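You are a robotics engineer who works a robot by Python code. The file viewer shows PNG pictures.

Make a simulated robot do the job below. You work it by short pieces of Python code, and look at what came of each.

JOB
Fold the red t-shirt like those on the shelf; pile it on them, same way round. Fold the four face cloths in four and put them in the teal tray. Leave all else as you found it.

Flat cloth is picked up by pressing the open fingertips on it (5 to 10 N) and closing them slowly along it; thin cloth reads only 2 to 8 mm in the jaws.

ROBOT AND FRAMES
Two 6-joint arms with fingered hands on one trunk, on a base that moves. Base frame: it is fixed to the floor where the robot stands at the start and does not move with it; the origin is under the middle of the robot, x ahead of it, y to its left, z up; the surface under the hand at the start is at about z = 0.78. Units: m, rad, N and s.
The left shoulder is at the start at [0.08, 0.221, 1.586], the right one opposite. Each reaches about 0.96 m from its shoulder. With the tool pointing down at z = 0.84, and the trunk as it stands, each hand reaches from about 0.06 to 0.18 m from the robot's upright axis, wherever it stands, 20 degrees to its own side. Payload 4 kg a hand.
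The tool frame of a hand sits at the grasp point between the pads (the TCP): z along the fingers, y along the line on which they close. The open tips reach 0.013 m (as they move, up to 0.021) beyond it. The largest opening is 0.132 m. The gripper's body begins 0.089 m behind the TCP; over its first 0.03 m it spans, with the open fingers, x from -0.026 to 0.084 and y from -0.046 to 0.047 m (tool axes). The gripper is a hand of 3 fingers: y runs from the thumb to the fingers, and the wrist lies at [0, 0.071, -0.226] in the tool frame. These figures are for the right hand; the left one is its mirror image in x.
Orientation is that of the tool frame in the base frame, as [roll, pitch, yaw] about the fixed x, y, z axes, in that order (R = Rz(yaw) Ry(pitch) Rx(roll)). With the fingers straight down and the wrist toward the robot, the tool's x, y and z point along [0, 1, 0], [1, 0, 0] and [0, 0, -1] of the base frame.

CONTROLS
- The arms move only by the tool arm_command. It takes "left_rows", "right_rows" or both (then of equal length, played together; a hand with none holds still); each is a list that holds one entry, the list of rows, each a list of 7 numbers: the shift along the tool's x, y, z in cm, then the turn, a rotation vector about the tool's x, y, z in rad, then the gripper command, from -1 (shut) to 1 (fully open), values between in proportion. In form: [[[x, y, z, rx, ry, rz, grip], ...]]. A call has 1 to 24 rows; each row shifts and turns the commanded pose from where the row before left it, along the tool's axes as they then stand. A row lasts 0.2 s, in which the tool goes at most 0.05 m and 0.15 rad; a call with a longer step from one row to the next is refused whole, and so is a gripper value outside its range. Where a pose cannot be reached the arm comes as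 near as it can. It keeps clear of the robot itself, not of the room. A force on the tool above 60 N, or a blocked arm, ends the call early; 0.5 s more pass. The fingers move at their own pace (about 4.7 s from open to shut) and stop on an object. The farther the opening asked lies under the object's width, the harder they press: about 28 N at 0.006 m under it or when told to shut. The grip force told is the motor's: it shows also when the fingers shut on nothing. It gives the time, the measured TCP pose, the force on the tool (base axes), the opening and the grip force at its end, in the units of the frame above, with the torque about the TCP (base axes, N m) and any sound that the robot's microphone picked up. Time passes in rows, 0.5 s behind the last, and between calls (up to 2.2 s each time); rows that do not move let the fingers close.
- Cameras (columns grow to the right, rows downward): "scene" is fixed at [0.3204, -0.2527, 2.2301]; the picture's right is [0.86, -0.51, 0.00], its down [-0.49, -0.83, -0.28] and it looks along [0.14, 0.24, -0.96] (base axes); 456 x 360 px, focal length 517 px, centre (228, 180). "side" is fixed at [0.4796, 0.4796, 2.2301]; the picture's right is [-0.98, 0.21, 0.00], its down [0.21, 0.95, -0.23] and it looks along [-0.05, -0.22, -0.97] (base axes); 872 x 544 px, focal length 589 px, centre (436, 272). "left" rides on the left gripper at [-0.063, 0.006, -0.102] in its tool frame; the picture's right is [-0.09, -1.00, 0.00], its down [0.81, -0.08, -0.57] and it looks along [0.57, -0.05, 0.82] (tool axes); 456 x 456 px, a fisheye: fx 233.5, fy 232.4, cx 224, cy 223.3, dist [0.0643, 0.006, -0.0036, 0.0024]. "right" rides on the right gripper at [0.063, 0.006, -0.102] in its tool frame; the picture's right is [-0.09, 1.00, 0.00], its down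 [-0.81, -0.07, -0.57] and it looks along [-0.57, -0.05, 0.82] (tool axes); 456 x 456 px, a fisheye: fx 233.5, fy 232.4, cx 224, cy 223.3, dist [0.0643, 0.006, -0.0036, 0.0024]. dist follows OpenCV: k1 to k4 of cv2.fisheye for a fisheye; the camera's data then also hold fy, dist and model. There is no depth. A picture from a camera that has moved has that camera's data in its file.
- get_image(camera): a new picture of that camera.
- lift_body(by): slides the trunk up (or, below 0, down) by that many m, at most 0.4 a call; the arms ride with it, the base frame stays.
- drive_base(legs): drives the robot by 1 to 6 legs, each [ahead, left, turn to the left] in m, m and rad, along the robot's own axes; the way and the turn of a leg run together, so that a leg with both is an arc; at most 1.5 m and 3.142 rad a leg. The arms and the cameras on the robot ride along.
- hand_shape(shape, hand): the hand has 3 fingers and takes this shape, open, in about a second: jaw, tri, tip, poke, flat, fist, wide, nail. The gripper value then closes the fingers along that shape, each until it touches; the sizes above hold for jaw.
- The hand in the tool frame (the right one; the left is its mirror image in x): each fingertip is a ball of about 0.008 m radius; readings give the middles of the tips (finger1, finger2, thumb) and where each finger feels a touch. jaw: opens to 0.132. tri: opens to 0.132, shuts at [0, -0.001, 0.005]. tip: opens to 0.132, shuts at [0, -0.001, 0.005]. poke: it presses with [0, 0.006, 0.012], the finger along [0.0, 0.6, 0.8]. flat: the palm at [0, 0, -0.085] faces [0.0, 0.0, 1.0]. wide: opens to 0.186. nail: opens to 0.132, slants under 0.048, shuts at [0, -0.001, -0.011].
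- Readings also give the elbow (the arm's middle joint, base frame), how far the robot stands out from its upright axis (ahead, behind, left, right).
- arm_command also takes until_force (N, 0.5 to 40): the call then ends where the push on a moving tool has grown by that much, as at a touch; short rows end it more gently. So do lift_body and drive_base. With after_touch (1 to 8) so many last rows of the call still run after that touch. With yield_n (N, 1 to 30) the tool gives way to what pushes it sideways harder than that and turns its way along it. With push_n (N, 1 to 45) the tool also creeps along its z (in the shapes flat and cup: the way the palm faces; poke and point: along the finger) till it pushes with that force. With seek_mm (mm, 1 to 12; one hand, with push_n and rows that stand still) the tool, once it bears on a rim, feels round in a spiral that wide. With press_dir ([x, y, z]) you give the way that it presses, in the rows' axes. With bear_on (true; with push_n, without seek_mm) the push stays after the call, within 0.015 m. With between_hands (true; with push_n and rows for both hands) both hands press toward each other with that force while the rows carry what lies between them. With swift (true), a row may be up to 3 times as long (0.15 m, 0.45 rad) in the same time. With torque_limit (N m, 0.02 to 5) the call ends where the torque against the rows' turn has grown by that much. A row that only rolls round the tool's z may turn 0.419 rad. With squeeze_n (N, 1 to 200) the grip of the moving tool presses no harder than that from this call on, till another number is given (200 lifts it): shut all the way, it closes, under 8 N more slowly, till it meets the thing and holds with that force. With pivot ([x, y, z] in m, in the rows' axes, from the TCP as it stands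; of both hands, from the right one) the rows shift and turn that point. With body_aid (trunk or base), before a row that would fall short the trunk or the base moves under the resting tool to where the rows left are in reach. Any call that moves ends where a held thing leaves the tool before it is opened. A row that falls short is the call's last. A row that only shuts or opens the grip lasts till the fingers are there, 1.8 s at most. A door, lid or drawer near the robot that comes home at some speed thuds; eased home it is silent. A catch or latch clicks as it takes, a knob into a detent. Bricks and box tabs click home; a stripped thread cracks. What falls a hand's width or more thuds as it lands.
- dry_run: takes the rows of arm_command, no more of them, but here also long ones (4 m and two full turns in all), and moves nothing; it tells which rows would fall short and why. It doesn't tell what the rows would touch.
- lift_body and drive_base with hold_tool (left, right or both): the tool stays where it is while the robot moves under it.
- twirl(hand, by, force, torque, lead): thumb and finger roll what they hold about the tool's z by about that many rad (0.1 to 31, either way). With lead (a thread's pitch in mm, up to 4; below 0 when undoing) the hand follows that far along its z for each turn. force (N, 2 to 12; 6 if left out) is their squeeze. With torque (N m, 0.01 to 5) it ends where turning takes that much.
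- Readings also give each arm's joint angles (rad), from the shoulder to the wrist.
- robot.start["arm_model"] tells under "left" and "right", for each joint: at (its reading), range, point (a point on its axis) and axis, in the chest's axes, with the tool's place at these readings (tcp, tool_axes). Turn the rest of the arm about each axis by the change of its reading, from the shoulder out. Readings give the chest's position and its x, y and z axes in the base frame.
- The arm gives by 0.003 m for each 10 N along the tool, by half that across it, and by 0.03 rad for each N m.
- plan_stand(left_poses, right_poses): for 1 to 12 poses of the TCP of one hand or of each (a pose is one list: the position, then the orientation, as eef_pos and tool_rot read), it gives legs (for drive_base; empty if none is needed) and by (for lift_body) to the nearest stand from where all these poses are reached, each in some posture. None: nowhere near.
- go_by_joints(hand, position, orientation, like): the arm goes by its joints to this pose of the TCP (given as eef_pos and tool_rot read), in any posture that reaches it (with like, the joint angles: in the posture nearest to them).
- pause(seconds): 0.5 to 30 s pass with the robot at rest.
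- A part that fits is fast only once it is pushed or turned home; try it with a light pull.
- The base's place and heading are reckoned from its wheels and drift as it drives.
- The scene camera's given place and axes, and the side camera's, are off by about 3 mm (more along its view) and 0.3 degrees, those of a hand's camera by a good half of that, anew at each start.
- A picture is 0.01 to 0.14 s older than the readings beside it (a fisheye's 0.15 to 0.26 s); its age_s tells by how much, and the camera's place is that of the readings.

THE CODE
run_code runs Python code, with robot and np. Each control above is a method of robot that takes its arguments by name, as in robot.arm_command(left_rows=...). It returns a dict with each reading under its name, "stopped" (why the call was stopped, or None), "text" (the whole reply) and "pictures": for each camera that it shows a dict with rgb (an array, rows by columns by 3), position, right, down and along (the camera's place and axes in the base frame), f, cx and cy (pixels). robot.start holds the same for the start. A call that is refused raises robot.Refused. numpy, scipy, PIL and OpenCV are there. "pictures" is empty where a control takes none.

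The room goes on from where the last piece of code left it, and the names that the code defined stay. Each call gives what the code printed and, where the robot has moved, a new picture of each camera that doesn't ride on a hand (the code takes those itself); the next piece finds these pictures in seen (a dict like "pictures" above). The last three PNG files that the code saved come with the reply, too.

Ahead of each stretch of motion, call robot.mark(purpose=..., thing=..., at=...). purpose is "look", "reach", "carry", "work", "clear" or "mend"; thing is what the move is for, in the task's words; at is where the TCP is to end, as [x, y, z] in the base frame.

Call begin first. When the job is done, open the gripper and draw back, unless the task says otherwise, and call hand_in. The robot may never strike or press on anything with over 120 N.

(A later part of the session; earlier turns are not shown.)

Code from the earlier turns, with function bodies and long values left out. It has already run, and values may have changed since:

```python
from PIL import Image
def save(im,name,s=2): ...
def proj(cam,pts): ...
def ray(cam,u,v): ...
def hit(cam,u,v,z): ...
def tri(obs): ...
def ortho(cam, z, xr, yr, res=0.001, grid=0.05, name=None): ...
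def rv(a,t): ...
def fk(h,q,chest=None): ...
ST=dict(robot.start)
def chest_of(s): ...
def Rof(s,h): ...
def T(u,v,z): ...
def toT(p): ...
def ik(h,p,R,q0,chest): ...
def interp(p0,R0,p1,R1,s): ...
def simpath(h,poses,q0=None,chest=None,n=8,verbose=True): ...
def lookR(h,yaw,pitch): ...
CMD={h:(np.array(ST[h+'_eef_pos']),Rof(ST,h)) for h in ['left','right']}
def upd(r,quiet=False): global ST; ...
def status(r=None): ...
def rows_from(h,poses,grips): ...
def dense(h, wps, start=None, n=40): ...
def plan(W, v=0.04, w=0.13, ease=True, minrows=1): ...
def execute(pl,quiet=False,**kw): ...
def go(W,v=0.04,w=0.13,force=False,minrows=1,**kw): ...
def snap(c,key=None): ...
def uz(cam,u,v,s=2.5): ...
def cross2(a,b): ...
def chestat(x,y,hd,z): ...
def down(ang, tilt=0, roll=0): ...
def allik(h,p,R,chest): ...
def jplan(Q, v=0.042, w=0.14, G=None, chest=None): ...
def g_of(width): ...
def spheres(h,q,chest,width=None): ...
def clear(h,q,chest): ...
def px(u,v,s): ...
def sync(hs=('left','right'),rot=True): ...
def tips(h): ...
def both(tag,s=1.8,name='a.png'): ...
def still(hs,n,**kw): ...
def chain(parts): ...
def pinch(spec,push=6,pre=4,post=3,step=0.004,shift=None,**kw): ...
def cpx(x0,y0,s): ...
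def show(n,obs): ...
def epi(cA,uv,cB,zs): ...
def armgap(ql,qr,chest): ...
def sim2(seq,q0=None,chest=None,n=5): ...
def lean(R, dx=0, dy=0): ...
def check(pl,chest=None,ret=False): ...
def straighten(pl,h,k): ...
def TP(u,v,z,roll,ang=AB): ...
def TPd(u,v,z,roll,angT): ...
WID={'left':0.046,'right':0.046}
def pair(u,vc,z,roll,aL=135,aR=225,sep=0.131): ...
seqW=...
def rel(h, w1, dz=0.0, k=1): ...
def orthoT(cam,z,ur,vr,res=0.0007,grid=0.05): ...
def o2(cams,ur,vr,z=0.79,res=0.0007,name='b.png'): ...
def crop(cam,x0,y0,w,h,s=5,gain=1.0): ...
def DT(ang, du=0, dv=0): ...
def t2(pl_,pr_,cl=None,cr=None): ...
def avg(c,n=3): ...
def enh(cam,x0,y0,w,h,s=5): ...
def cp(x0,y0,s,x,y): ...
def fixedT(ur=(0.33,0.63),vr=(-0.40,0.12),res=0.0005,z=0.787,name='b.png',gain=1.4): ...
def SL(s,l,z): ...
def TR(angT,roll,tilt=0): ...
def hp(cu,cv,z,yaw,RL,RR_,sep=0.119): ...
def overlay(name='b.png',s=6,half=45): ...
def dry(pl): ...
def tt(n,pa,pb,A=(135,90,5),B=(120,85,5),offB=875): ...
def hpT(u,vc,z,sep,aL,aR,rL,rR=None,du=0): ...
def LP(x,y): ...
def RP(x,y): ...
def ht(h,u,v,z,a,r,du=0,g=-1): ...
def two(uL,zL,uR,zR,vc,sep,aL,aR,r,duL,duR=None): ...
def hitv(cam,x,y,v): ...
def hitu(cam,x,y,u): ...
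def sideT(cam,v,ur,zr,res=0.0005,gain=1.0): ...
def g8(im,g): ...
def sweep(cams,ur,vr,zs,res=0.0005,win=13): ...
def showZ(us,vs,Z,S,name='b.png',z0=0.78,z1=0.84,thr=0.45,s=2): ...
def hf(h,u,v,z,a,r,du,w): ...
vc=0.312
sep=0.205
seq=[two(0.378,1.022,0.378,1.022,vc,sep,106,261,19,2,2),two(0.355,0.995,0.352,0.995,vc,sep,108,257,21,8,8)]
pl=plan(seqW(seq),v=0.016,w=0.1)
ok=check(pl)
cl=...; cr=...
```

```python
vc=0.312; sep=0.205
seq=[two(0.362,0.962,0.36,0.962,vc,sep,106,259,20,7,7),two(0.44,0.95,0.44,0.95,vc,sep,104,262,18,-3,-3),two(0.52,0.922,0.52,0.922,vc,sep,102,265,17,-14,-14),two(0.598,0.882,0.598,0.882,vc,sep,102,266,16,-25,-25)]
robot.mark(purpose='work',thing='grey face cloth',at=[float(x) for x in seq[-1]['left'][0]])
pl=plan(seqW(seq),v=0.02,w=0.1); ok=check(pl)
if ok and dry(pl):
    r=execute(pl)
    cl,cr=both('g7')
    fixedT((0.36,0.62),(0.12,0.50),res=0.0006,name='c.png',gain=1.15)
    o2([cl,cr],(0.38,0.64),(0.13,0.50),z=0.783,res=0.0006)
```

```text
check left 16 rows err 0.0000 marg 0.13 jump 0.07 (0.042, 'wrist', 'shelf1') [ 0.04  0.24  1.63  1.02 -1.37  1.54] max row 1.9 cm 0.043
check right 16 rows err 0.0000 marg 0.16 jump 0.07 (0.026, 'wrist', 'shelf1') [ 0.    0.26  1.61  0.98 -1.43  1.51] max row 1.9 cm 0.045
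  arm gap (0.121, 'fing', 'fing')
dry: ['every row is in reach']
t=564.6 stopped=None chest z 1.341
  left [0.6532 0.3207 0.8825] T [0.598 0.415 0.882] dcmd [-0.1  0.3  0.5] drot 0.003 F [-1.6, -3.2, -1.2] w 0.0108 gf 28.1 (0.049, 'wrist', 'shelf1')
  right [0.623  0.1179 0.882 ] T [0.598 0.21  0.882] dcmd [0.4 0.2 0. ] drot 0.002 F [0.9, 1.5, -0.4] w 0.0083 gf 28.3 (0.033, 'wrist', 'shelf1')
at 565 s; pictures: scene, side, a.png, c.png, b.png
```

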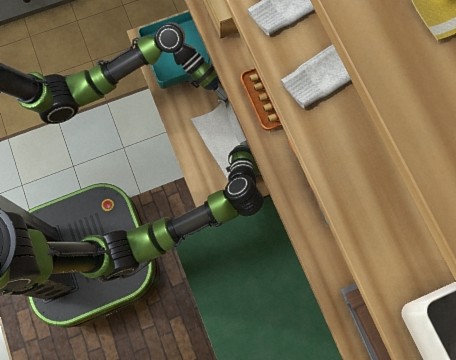

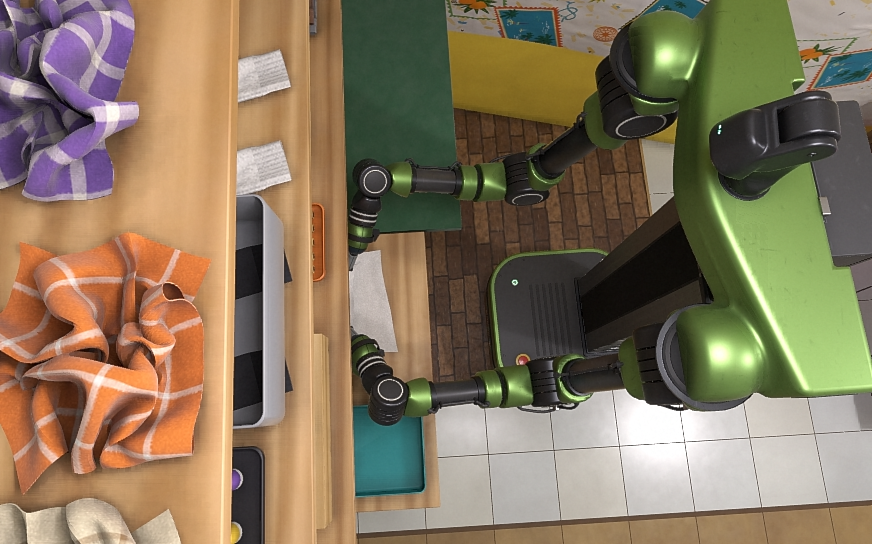

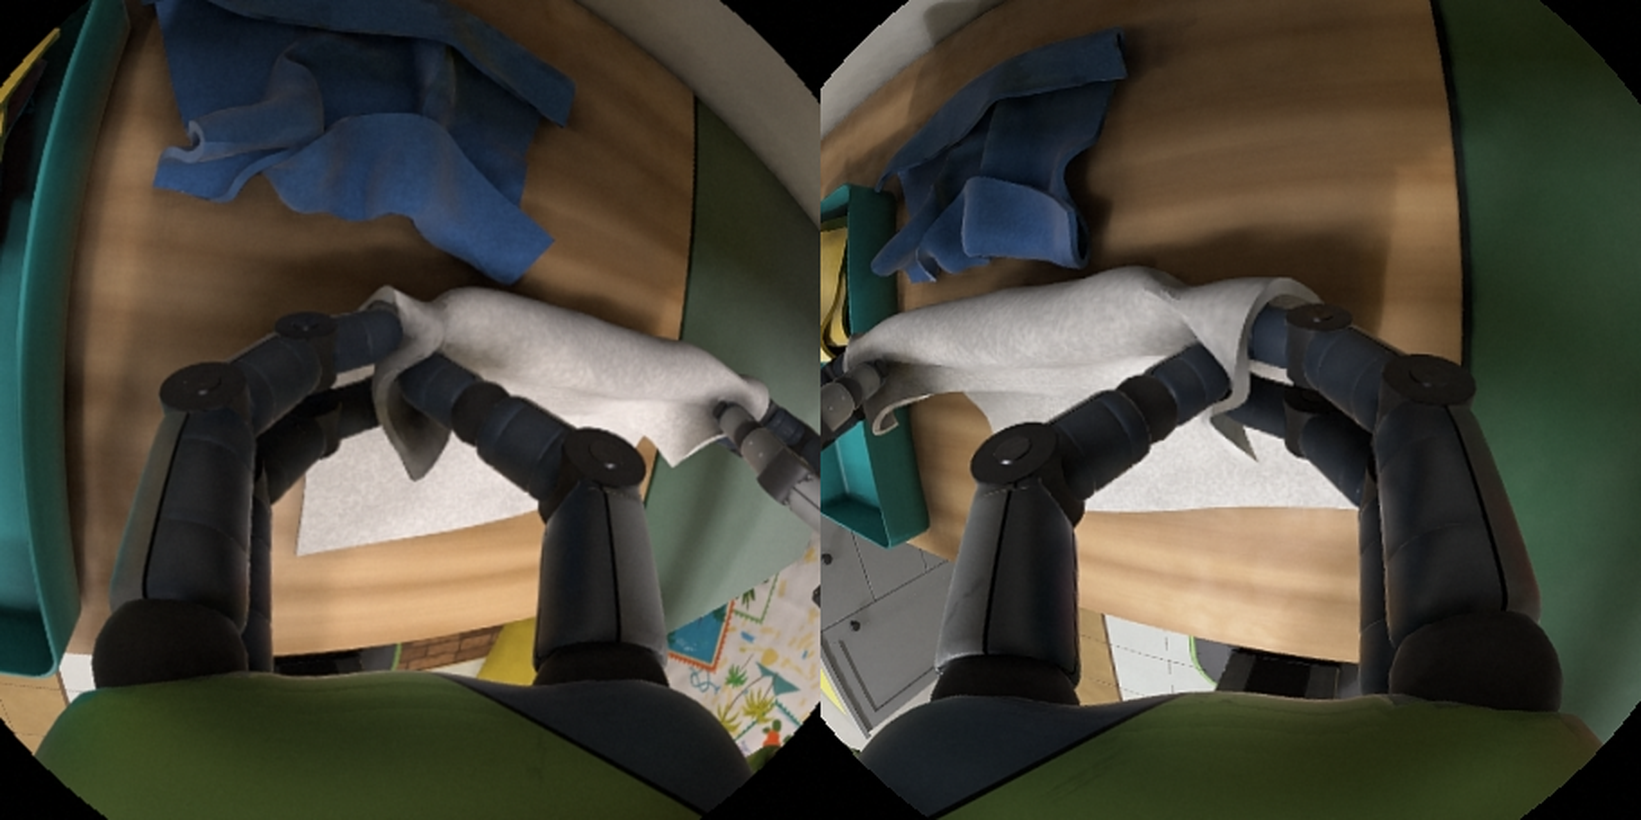

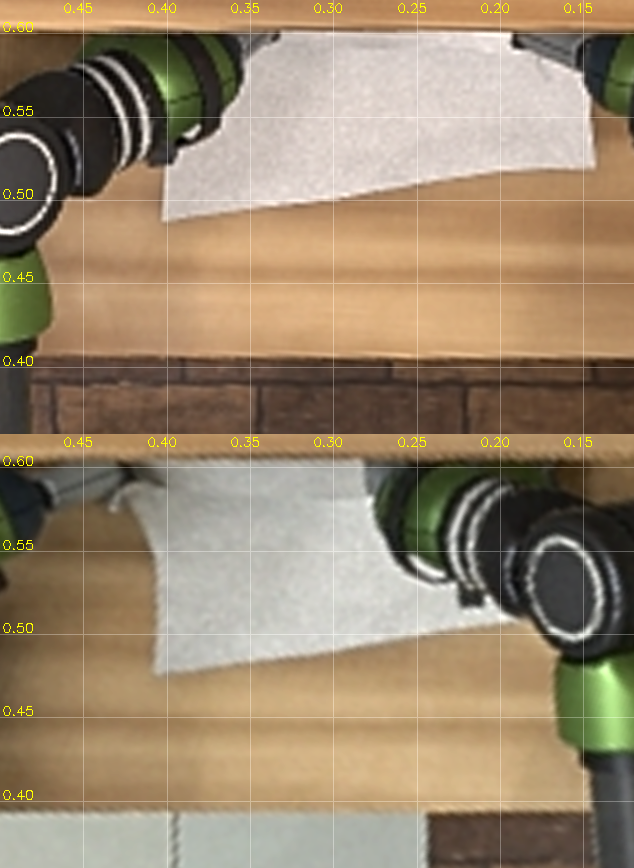

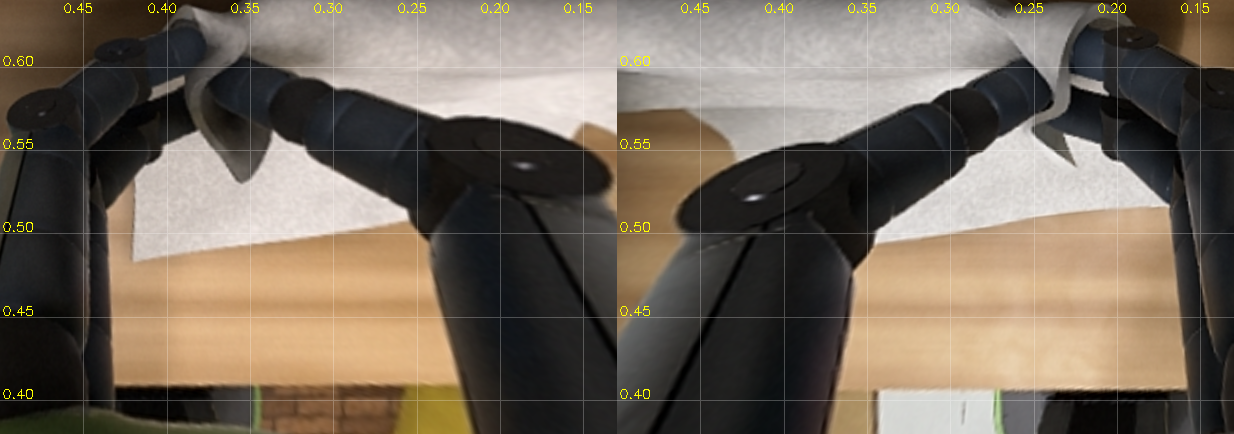

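```python
def lr(L,R): return {'left':ht('left',*L),'right':ht('right',*R)}
seq=[lr((0.575,0.407,0.874,102,14,-19),(0.592,0.203,0.870,268,16,-20)),
     lr((0.542,0.398,0.852,101,11,-10),(0.577,0.196,0.848,272,16,-11)),
     lr((0.52,0.392,0.829,100,8,-3),(0.566,0.190,0.828,275,16,-3)),
     lr((0.512,0.390,0.813,100,6,0),(0.562,0.188,0.814,276,16,0))]
robot.mark(purpose='work',thing='grey face cloth',at=[float(x) for x in seq[-1]['left'][0]])
pl=plan(seqW(seq),v=0.016,w=0.08); ok=check(pl)
if ok and dry(pl):
    r=execute(pl)
    cl,cr=both('g8')
    fixedT((0.40,0.62),(0.12,0.50),res=0.0006,name='c.png',gain=1.15)
    o2([cl,cr],(0.44,0.70),(0.12,0.47),z=0.786,res=0.0005)
```

```text
check left 9 rows err 0.0000 marg 0.44 jump 0.07 (0.045, 'wrist', 'shelf1') [-0.08  0.24  1.57  0.77 -1.57  1.91] max row 1.5 cm 0.067
check right 9 rows err 0.0000 marg 0.28 jump 0.07 (0.031, 'wrist', 'shelf1') [ 0.04  0.45  1.21  0.98 -1.73  1.57] max row 1.1 cm 0.067
  arm gap (0.116, 'fing', 'fing')
dry: ['every row is in reach']
t=567.0 stopped=None chest z 1.341
  left [0.5646 0.3092 0.8136] T [0.512 0.39  0.814] dcmd [0.  0.1 0.6] drot 0.000 F [-0.7, -1.2, 0.5] w 0.0108 gf 28.0 (0.062, 'wrist', 'shelf1')
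  right [0.5833 0.1017 0.8141] T [0.562 0.188 0.814] dcmd [-0.5 -0.1  0.1] drot 0.002 F [0.8, 0.0, 1.4] w 0.0079 gf 27.9 (0.069, 'wrist', 'shelf1')
at 567 s; pictures: scene, side, a.png, c.png, b.png
```

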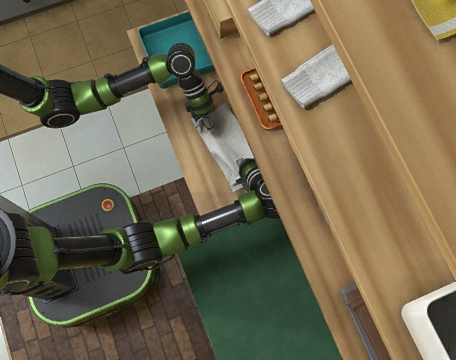

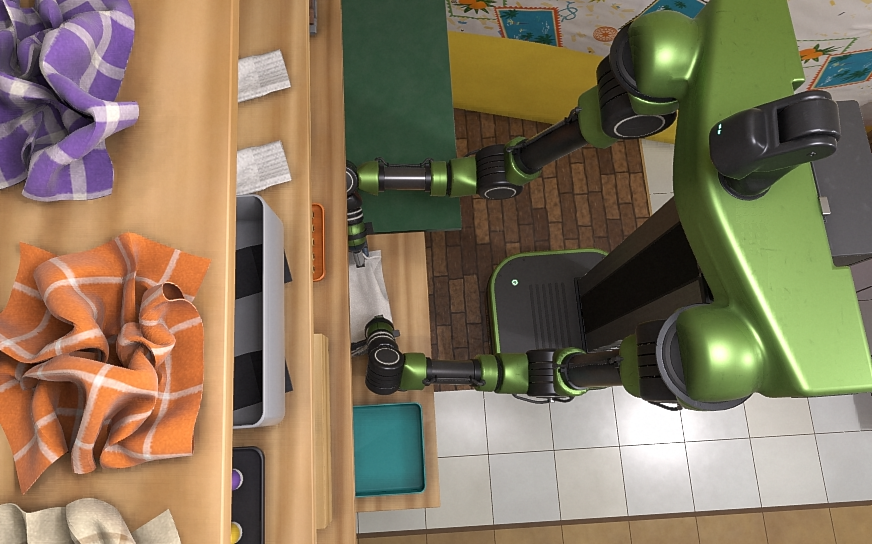

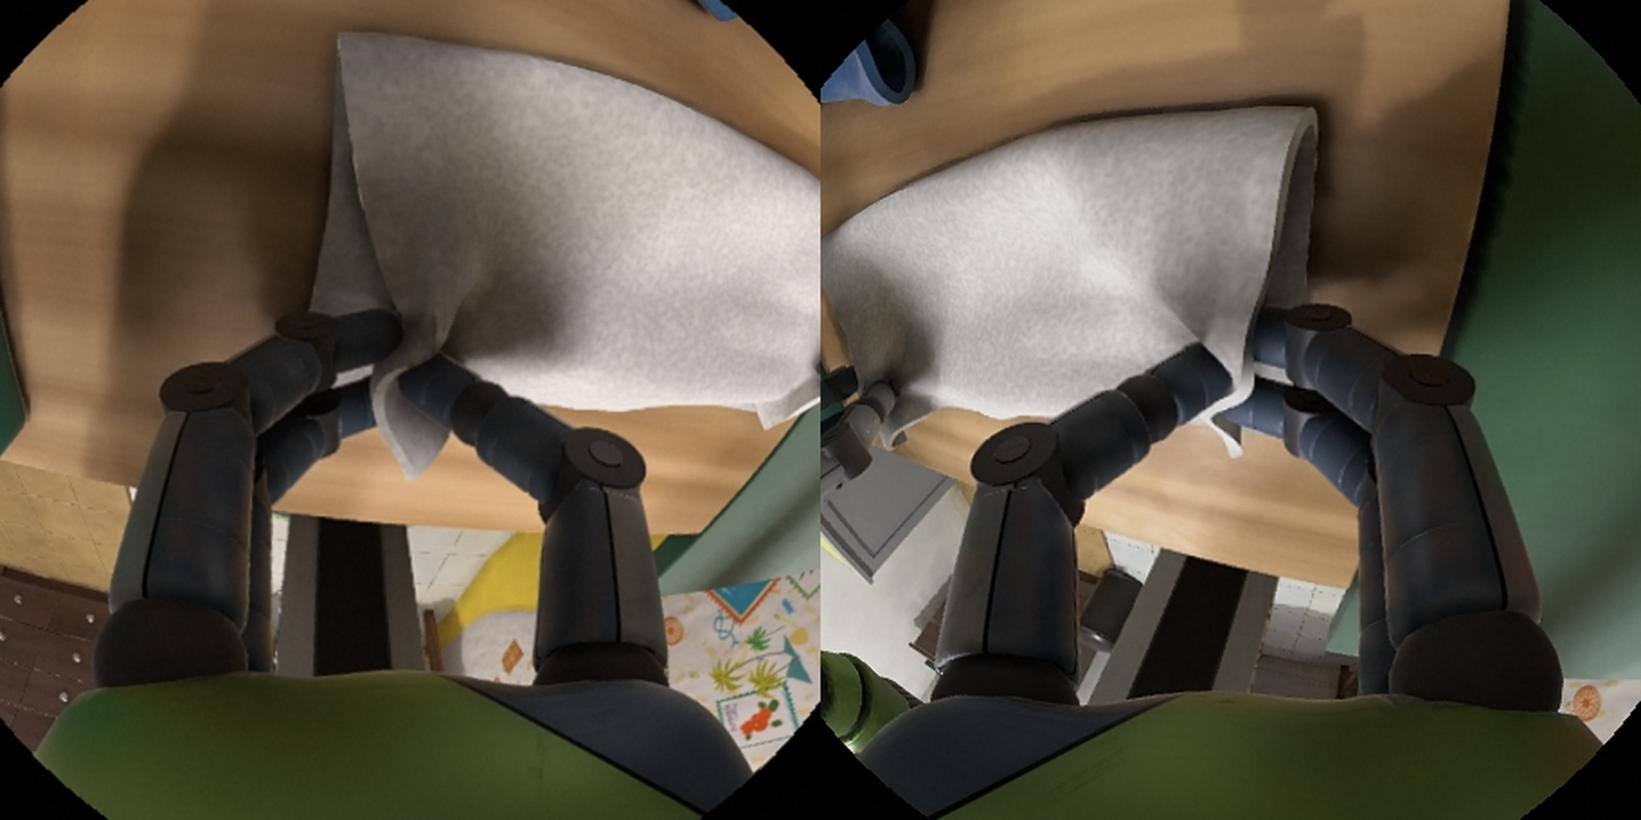

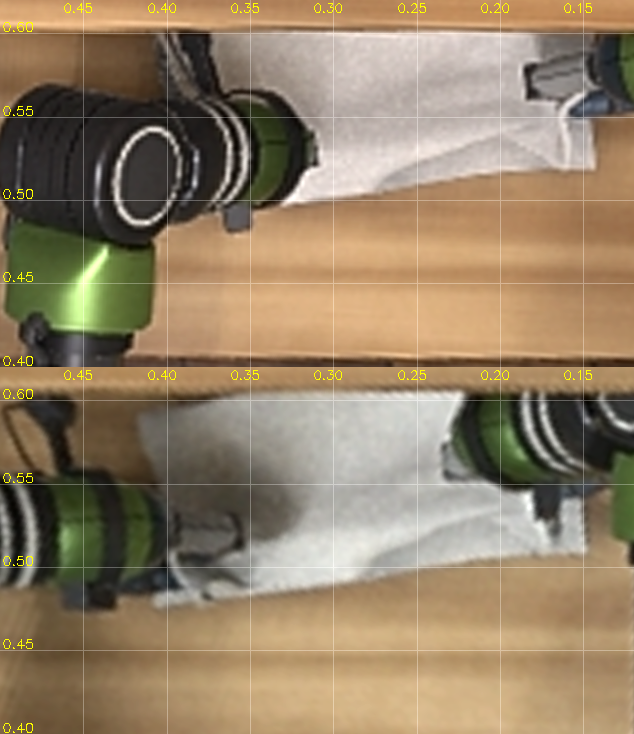

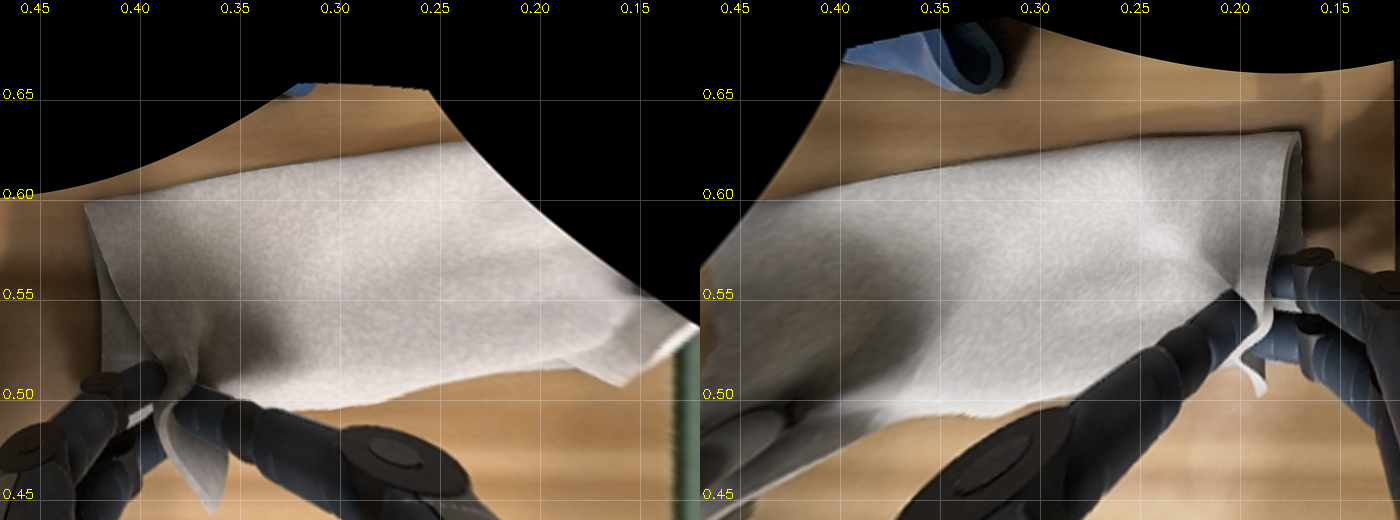

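```python
W0=lr((0.512,0.391,0.811,100,6,0),(0.550,0.186,0.812,276,18,0)); W0={h:[W0[h]] for h in W0}
sv=dict(CMD)
for h in W0: CMD[h]=W0[h][0][:2]
W1={'left':[rel('left',0.035,dz=-0.004,k=0.7)],'right':[rel('right',0.032,dz=0.0,k=0.8)]}; CMD.update(sv)
W2={}
for h,s in [('left',1),('right',-1)]:
    p,R,g=W1[h][0]
    W2[h]=[(p+T(0,s*0.012,0.010),R,g),(p+T(0,s*0.018,0.04),R,g)]
pl=chain([(W0,dict(v=0.006,w=0.08)),(W1,dict(v=0.01,w=0.1,minrows=7)),(W2,dict(v=0.012,w=0.1))])
robot.mark(purpose='clear',thing='grey face cloth',at=[float(x) for x in W2['left'][-1][0]])
if check(pl):
    r=execute(pl)
    cl,cr=both('g9')
    fixedT((0.40,0.62),(0.12,0.50),res=0.0006,name='c.png',gain=1.15)
    o2([cl,cr],(0.44,0.70),(0.12,0.47),z=0.786,res=0.0005)
```

```text
check left 16 rows err 0.0000 marg 0.33 jump 0.03 (0.034, 'wrist', 'shelf1') [-0.03  0.25  1.65  0.79 -1.67  1.94] max row 1.2 cm 0.000
check right 16 rows err 0.0000 marg 0.17 jump 0.03 (0.039, 'wrist', 'shelf1') [ 0.11  0.42  1.34  1.04 -1.84  1.63] max row 1.2 cm 0.012
  arm gap (0.116, 'fing', 'fing')
t=570.7 stopped=None chest z 1.341
  left [0.5677 0.3369 0.8463] T [0.511 0.418 0.846] dcmd [0.5 0.6 0.2] drot 0.002 F [-0.8, -1.7, -0.6] w 0.0342 gf 0.0 (0.034, 'wrist', 'shelf1')
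  right [0.5689 0.0746 0.8489] T [0.551 0.159 0.849] dcmd [ 0.4 -0.1 -0.1] drot 0.004 F [0.9, -0.4, 0.8] w 0.0313 gf 0.0 (0.037, 'wrist', 'shelf1')
at 571 s; pictures: scene, side, a.png, c.png, b.png
```

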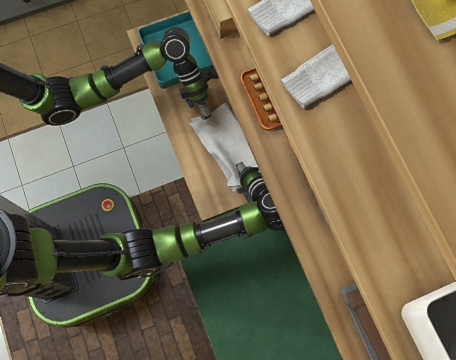

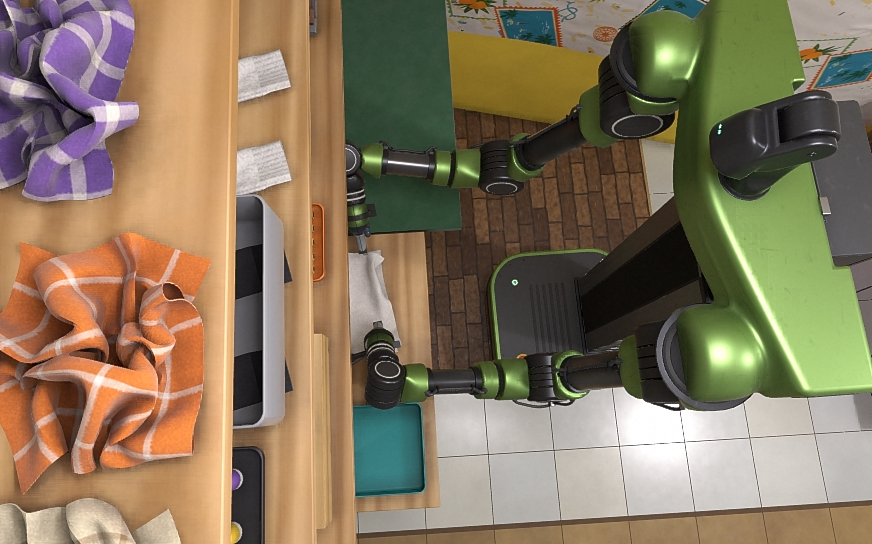

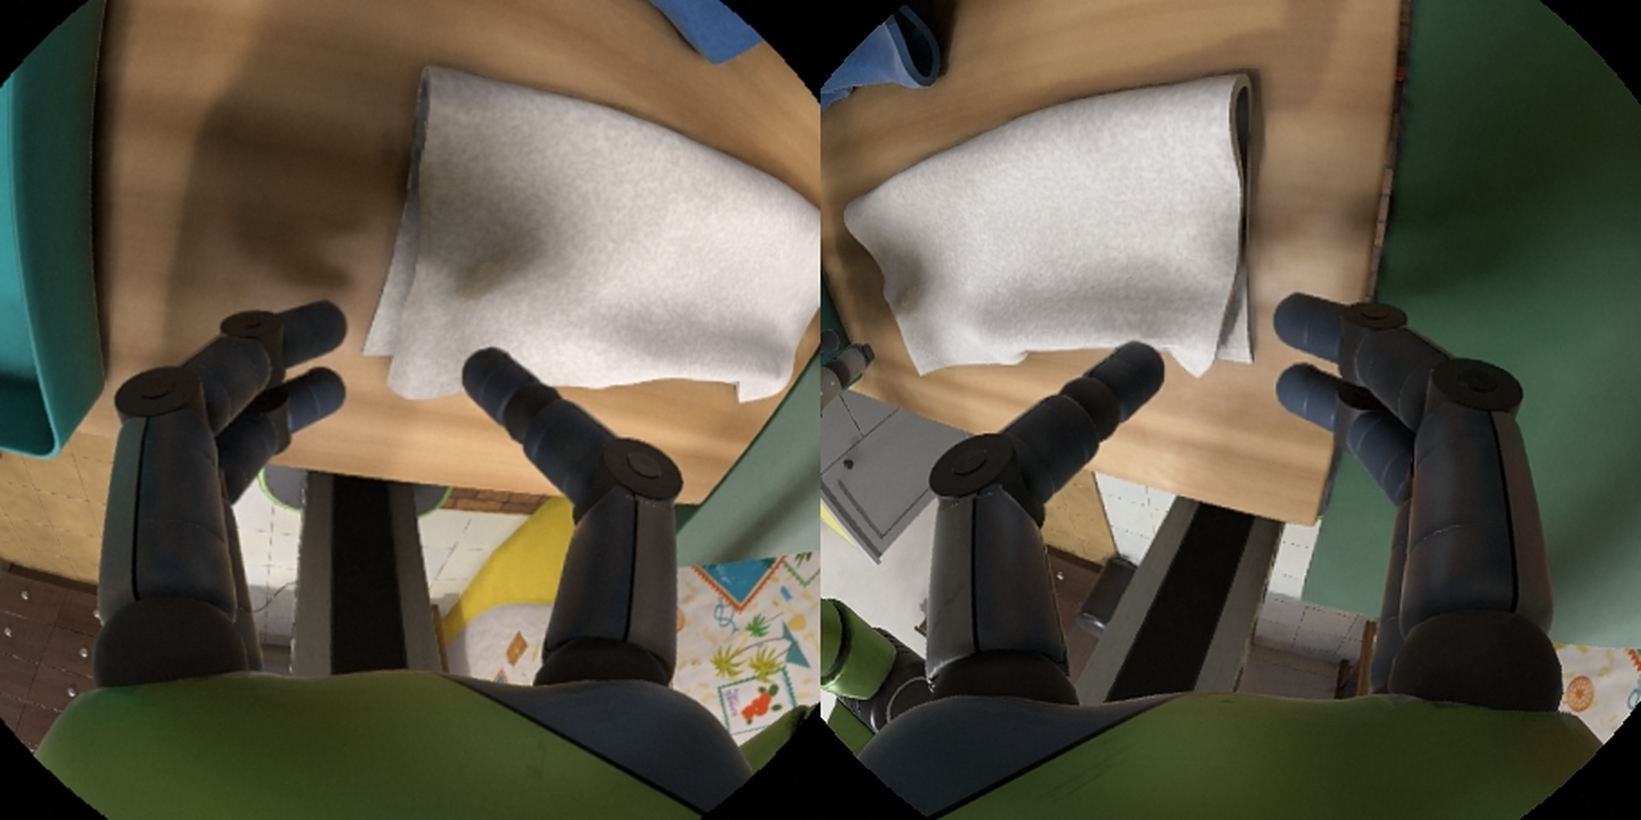

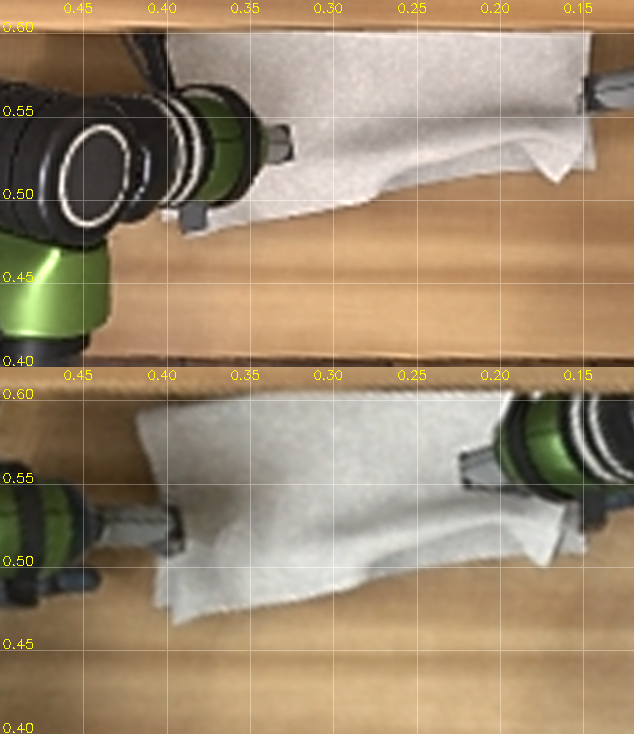

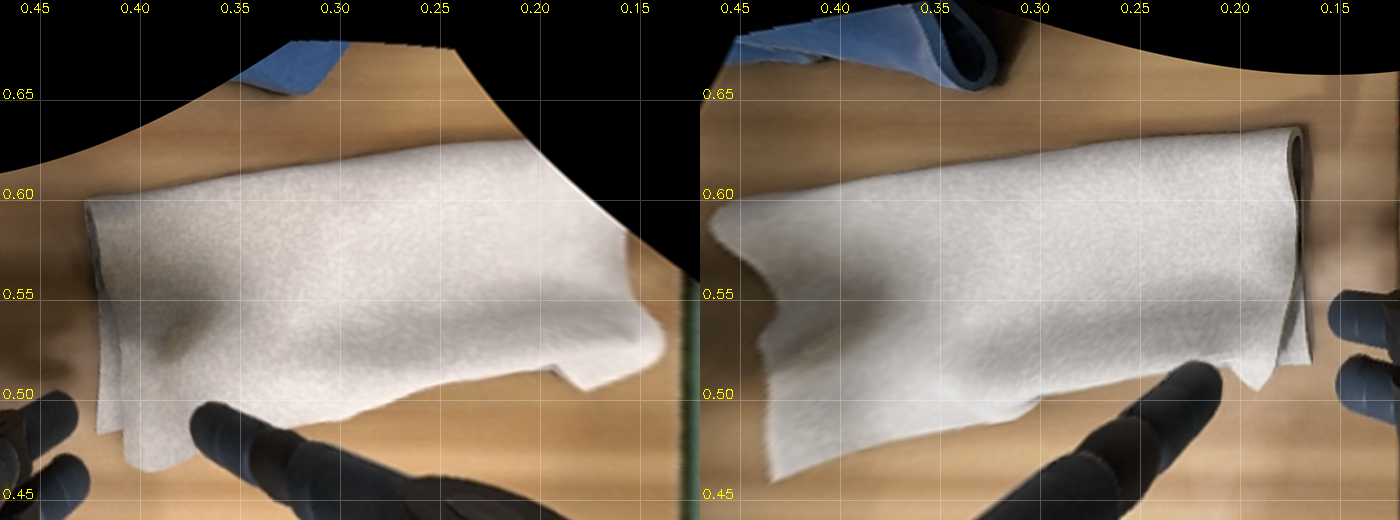

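```python
WID['left']=0.042
W={'left':[ht('left',0.53,0.37,0.843,98,3,0,g_of(0.038)),ht('left',0.556,0.305,0.834,96,1,0,g_of(0.042)),ht('left',0.559,0.2955,0.812,95,0,0,g_of(0.042))],
   'right':[ht('right',0.54,0.13,0.857,270,28,-4,g_of(0.034)),ht('right',0.525,0.10,0.868,264,38,-8,g_of(0.034)),ht('right',0.52,0.085,0.872,262,42,-10,g_of(0.034))]}
robot.mark(purpose='reach',thing='grey face cloth',at=[float(x) for x in W['left'][-1][0]])
r=go(W,v=0.025,w=0.11)
cl,cr=both('g10'); print([np.round(toT(t),3) for t in tips('left')])
o2([cl,cr],(0.44,0.70),(0.12,0.47),z=0.788,res=0.0005)
```

```text
check left 7 rows err 0.0000 marg 0.35 jump 0.08 (0.021, 'wrist', 'shelf1') [-0.29  0.46  1.27  0.65 -1.46  1.95] max row 2.4 cm 0.030
check right 7 rows err 0.0000 marg 0.18 jump 0.08 (0.043, 'wrist', 'shelf1') [ 0.43  0.25  1.42  1.48 -1.83  1.48] max row 1.5 cm 0.101
  arm gap (0.121, 'fing', 'tip')
t=573.3 stopped=None chest z 1.341
  left [0.5978 0.2087 0.8121] T [0.56  0.296 0.812] dcmd [0.9 0.1 0.1] drot 0.002 F [-0.8, -1.0, 0.5] w 0.0407 gf 0.1 (0.042, 'wrist', 'shelf1')
  right [0.5276 0.0063 0.8718] T [0.521 0.085 0.872] dcmd [ 0.7  0.  -0.2] drot 0.003 F [1.7, 0.4, 2.1] w 0.0328 gf 0.0 (0.113, 'wrist', 'shelf1')
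[array([0.57 , 0.326, 0.807]), array([0.546, 0.324, 0.806]), array([0.563, 0.266, 0.808])]
at 573 s; pictures: scene, side, a.png, b.png
```

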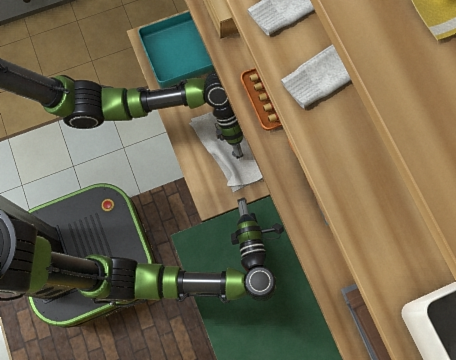

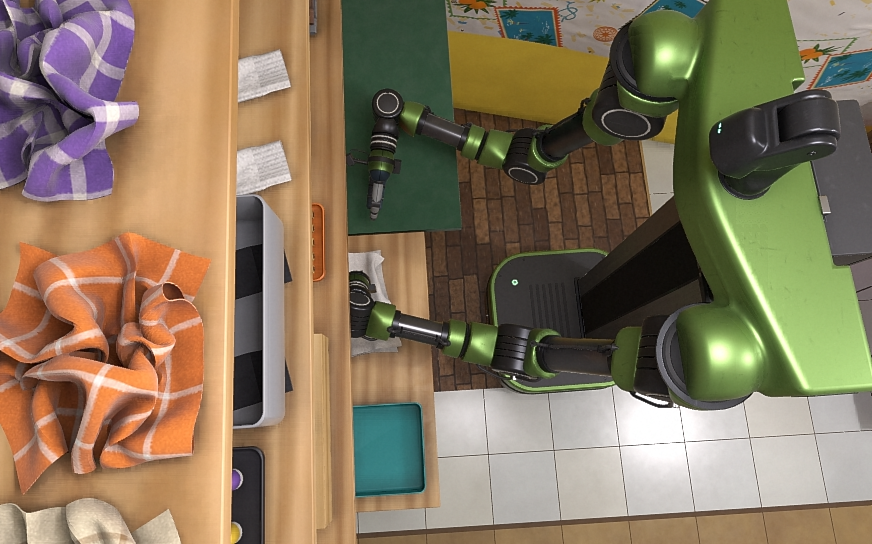

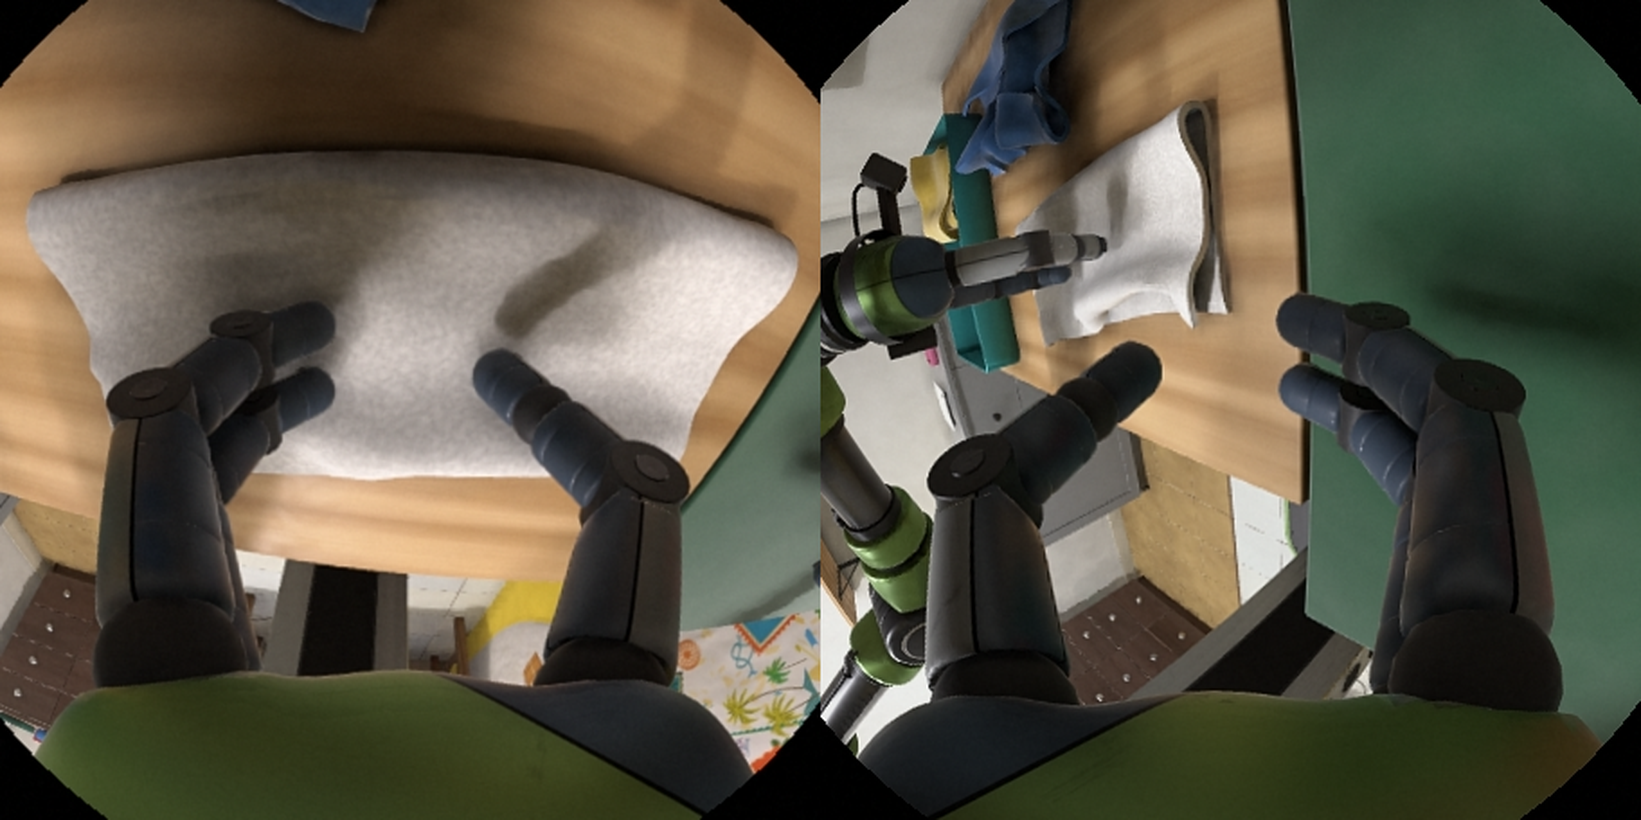

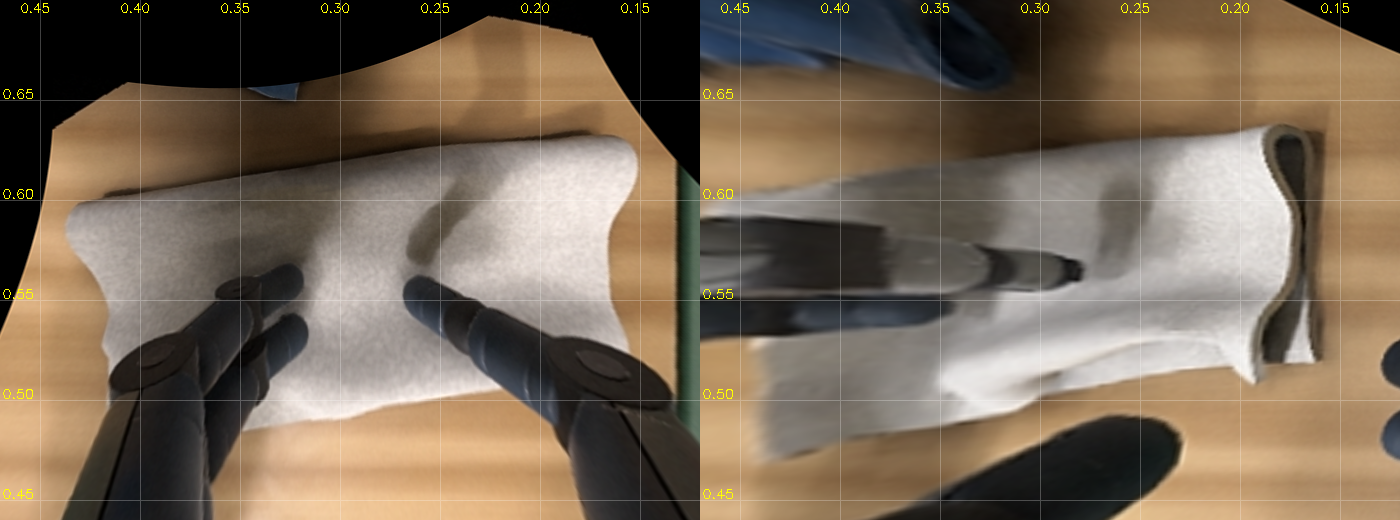

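```python
robot.mark(purpose='work',thing='grey face cloth',at=[float(x) for x in T(0.475,0.32,0.955)])
r=pinch({'left':0},push=8,pre=5)
cl,cr=both('g11')
if ST['left_gripper_width']>0.011:
    seq=[ht('left',0.556,0.296,0.84,95,0,-6),ht('left',0.52,0.30,0.895,96,3,-15),ht('left',0.475,0.315,0.955,102,7,-12)]
    r=go({'left':seq},v=0.018,w=0.09)
    cl,cr=both('g12',name='c.png')
    Image.fromarray(np.array(crop(cr,0,60,260,260,3.5,1.1))).save('b.png')
```

```text
t=579.5 stopped=None chest z 1.341
  left [0.5983 0.2088 0.7974] T [0.56  0.296 0.797] dcmd [0. 0. 0.] drot 0.003 F [0.0, -0.5, 8.4] w 0.0137 gf 28.1 (0.057, 'wrist', 'shelf1')
  right [0.5268 0.0069 0.8723] T [0.52  0.086 0.872] dcmd [-0.1  0.6  0.3] drot 0.005 F [1.4, 0.3, 2.2] w 0.0328 gf 0.1 (0.112, 'wrist', 'shelf1')
left [[-0.0124, 0.0102, 0.0029], [0.0122, 0.0093, 0.003], [0.0003, -0.0095, 0.0012]]
check left 12 rows err 0.0000 marg 0.41 jump 0.10 (0.016, 'wrist', 'shelf1') [-0.28  0.18  2.06  0.66 -1.6   2.2 ] max row 1.7 cm 0.044
  arm gap (0.131, 'fing', 'tip')
t=582.6 stopped=None chest z 1.341
  left [0.516  0.2411 0.9517] T [0.474 0.316 0.952] dcmd [-0.8  0.7 -3.3] drot 0.004 F [-0.2, -2.3, -1.1] w 0.013 gf 27.9 (0.059, 'cam', 'shelf1')
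  right [0.5272 0.0068 0.872 ] T [0.52  0.086 0.872] dcmd [0.3 0.5 0. ] drot 0.003 F [1.7, 0.0, 2.0] w 0.0328 gf 0.1 (0.113, 'wrist', 'shelf1')
at 583 s; pictures: scene, side, a.png, c.png, b.png
```

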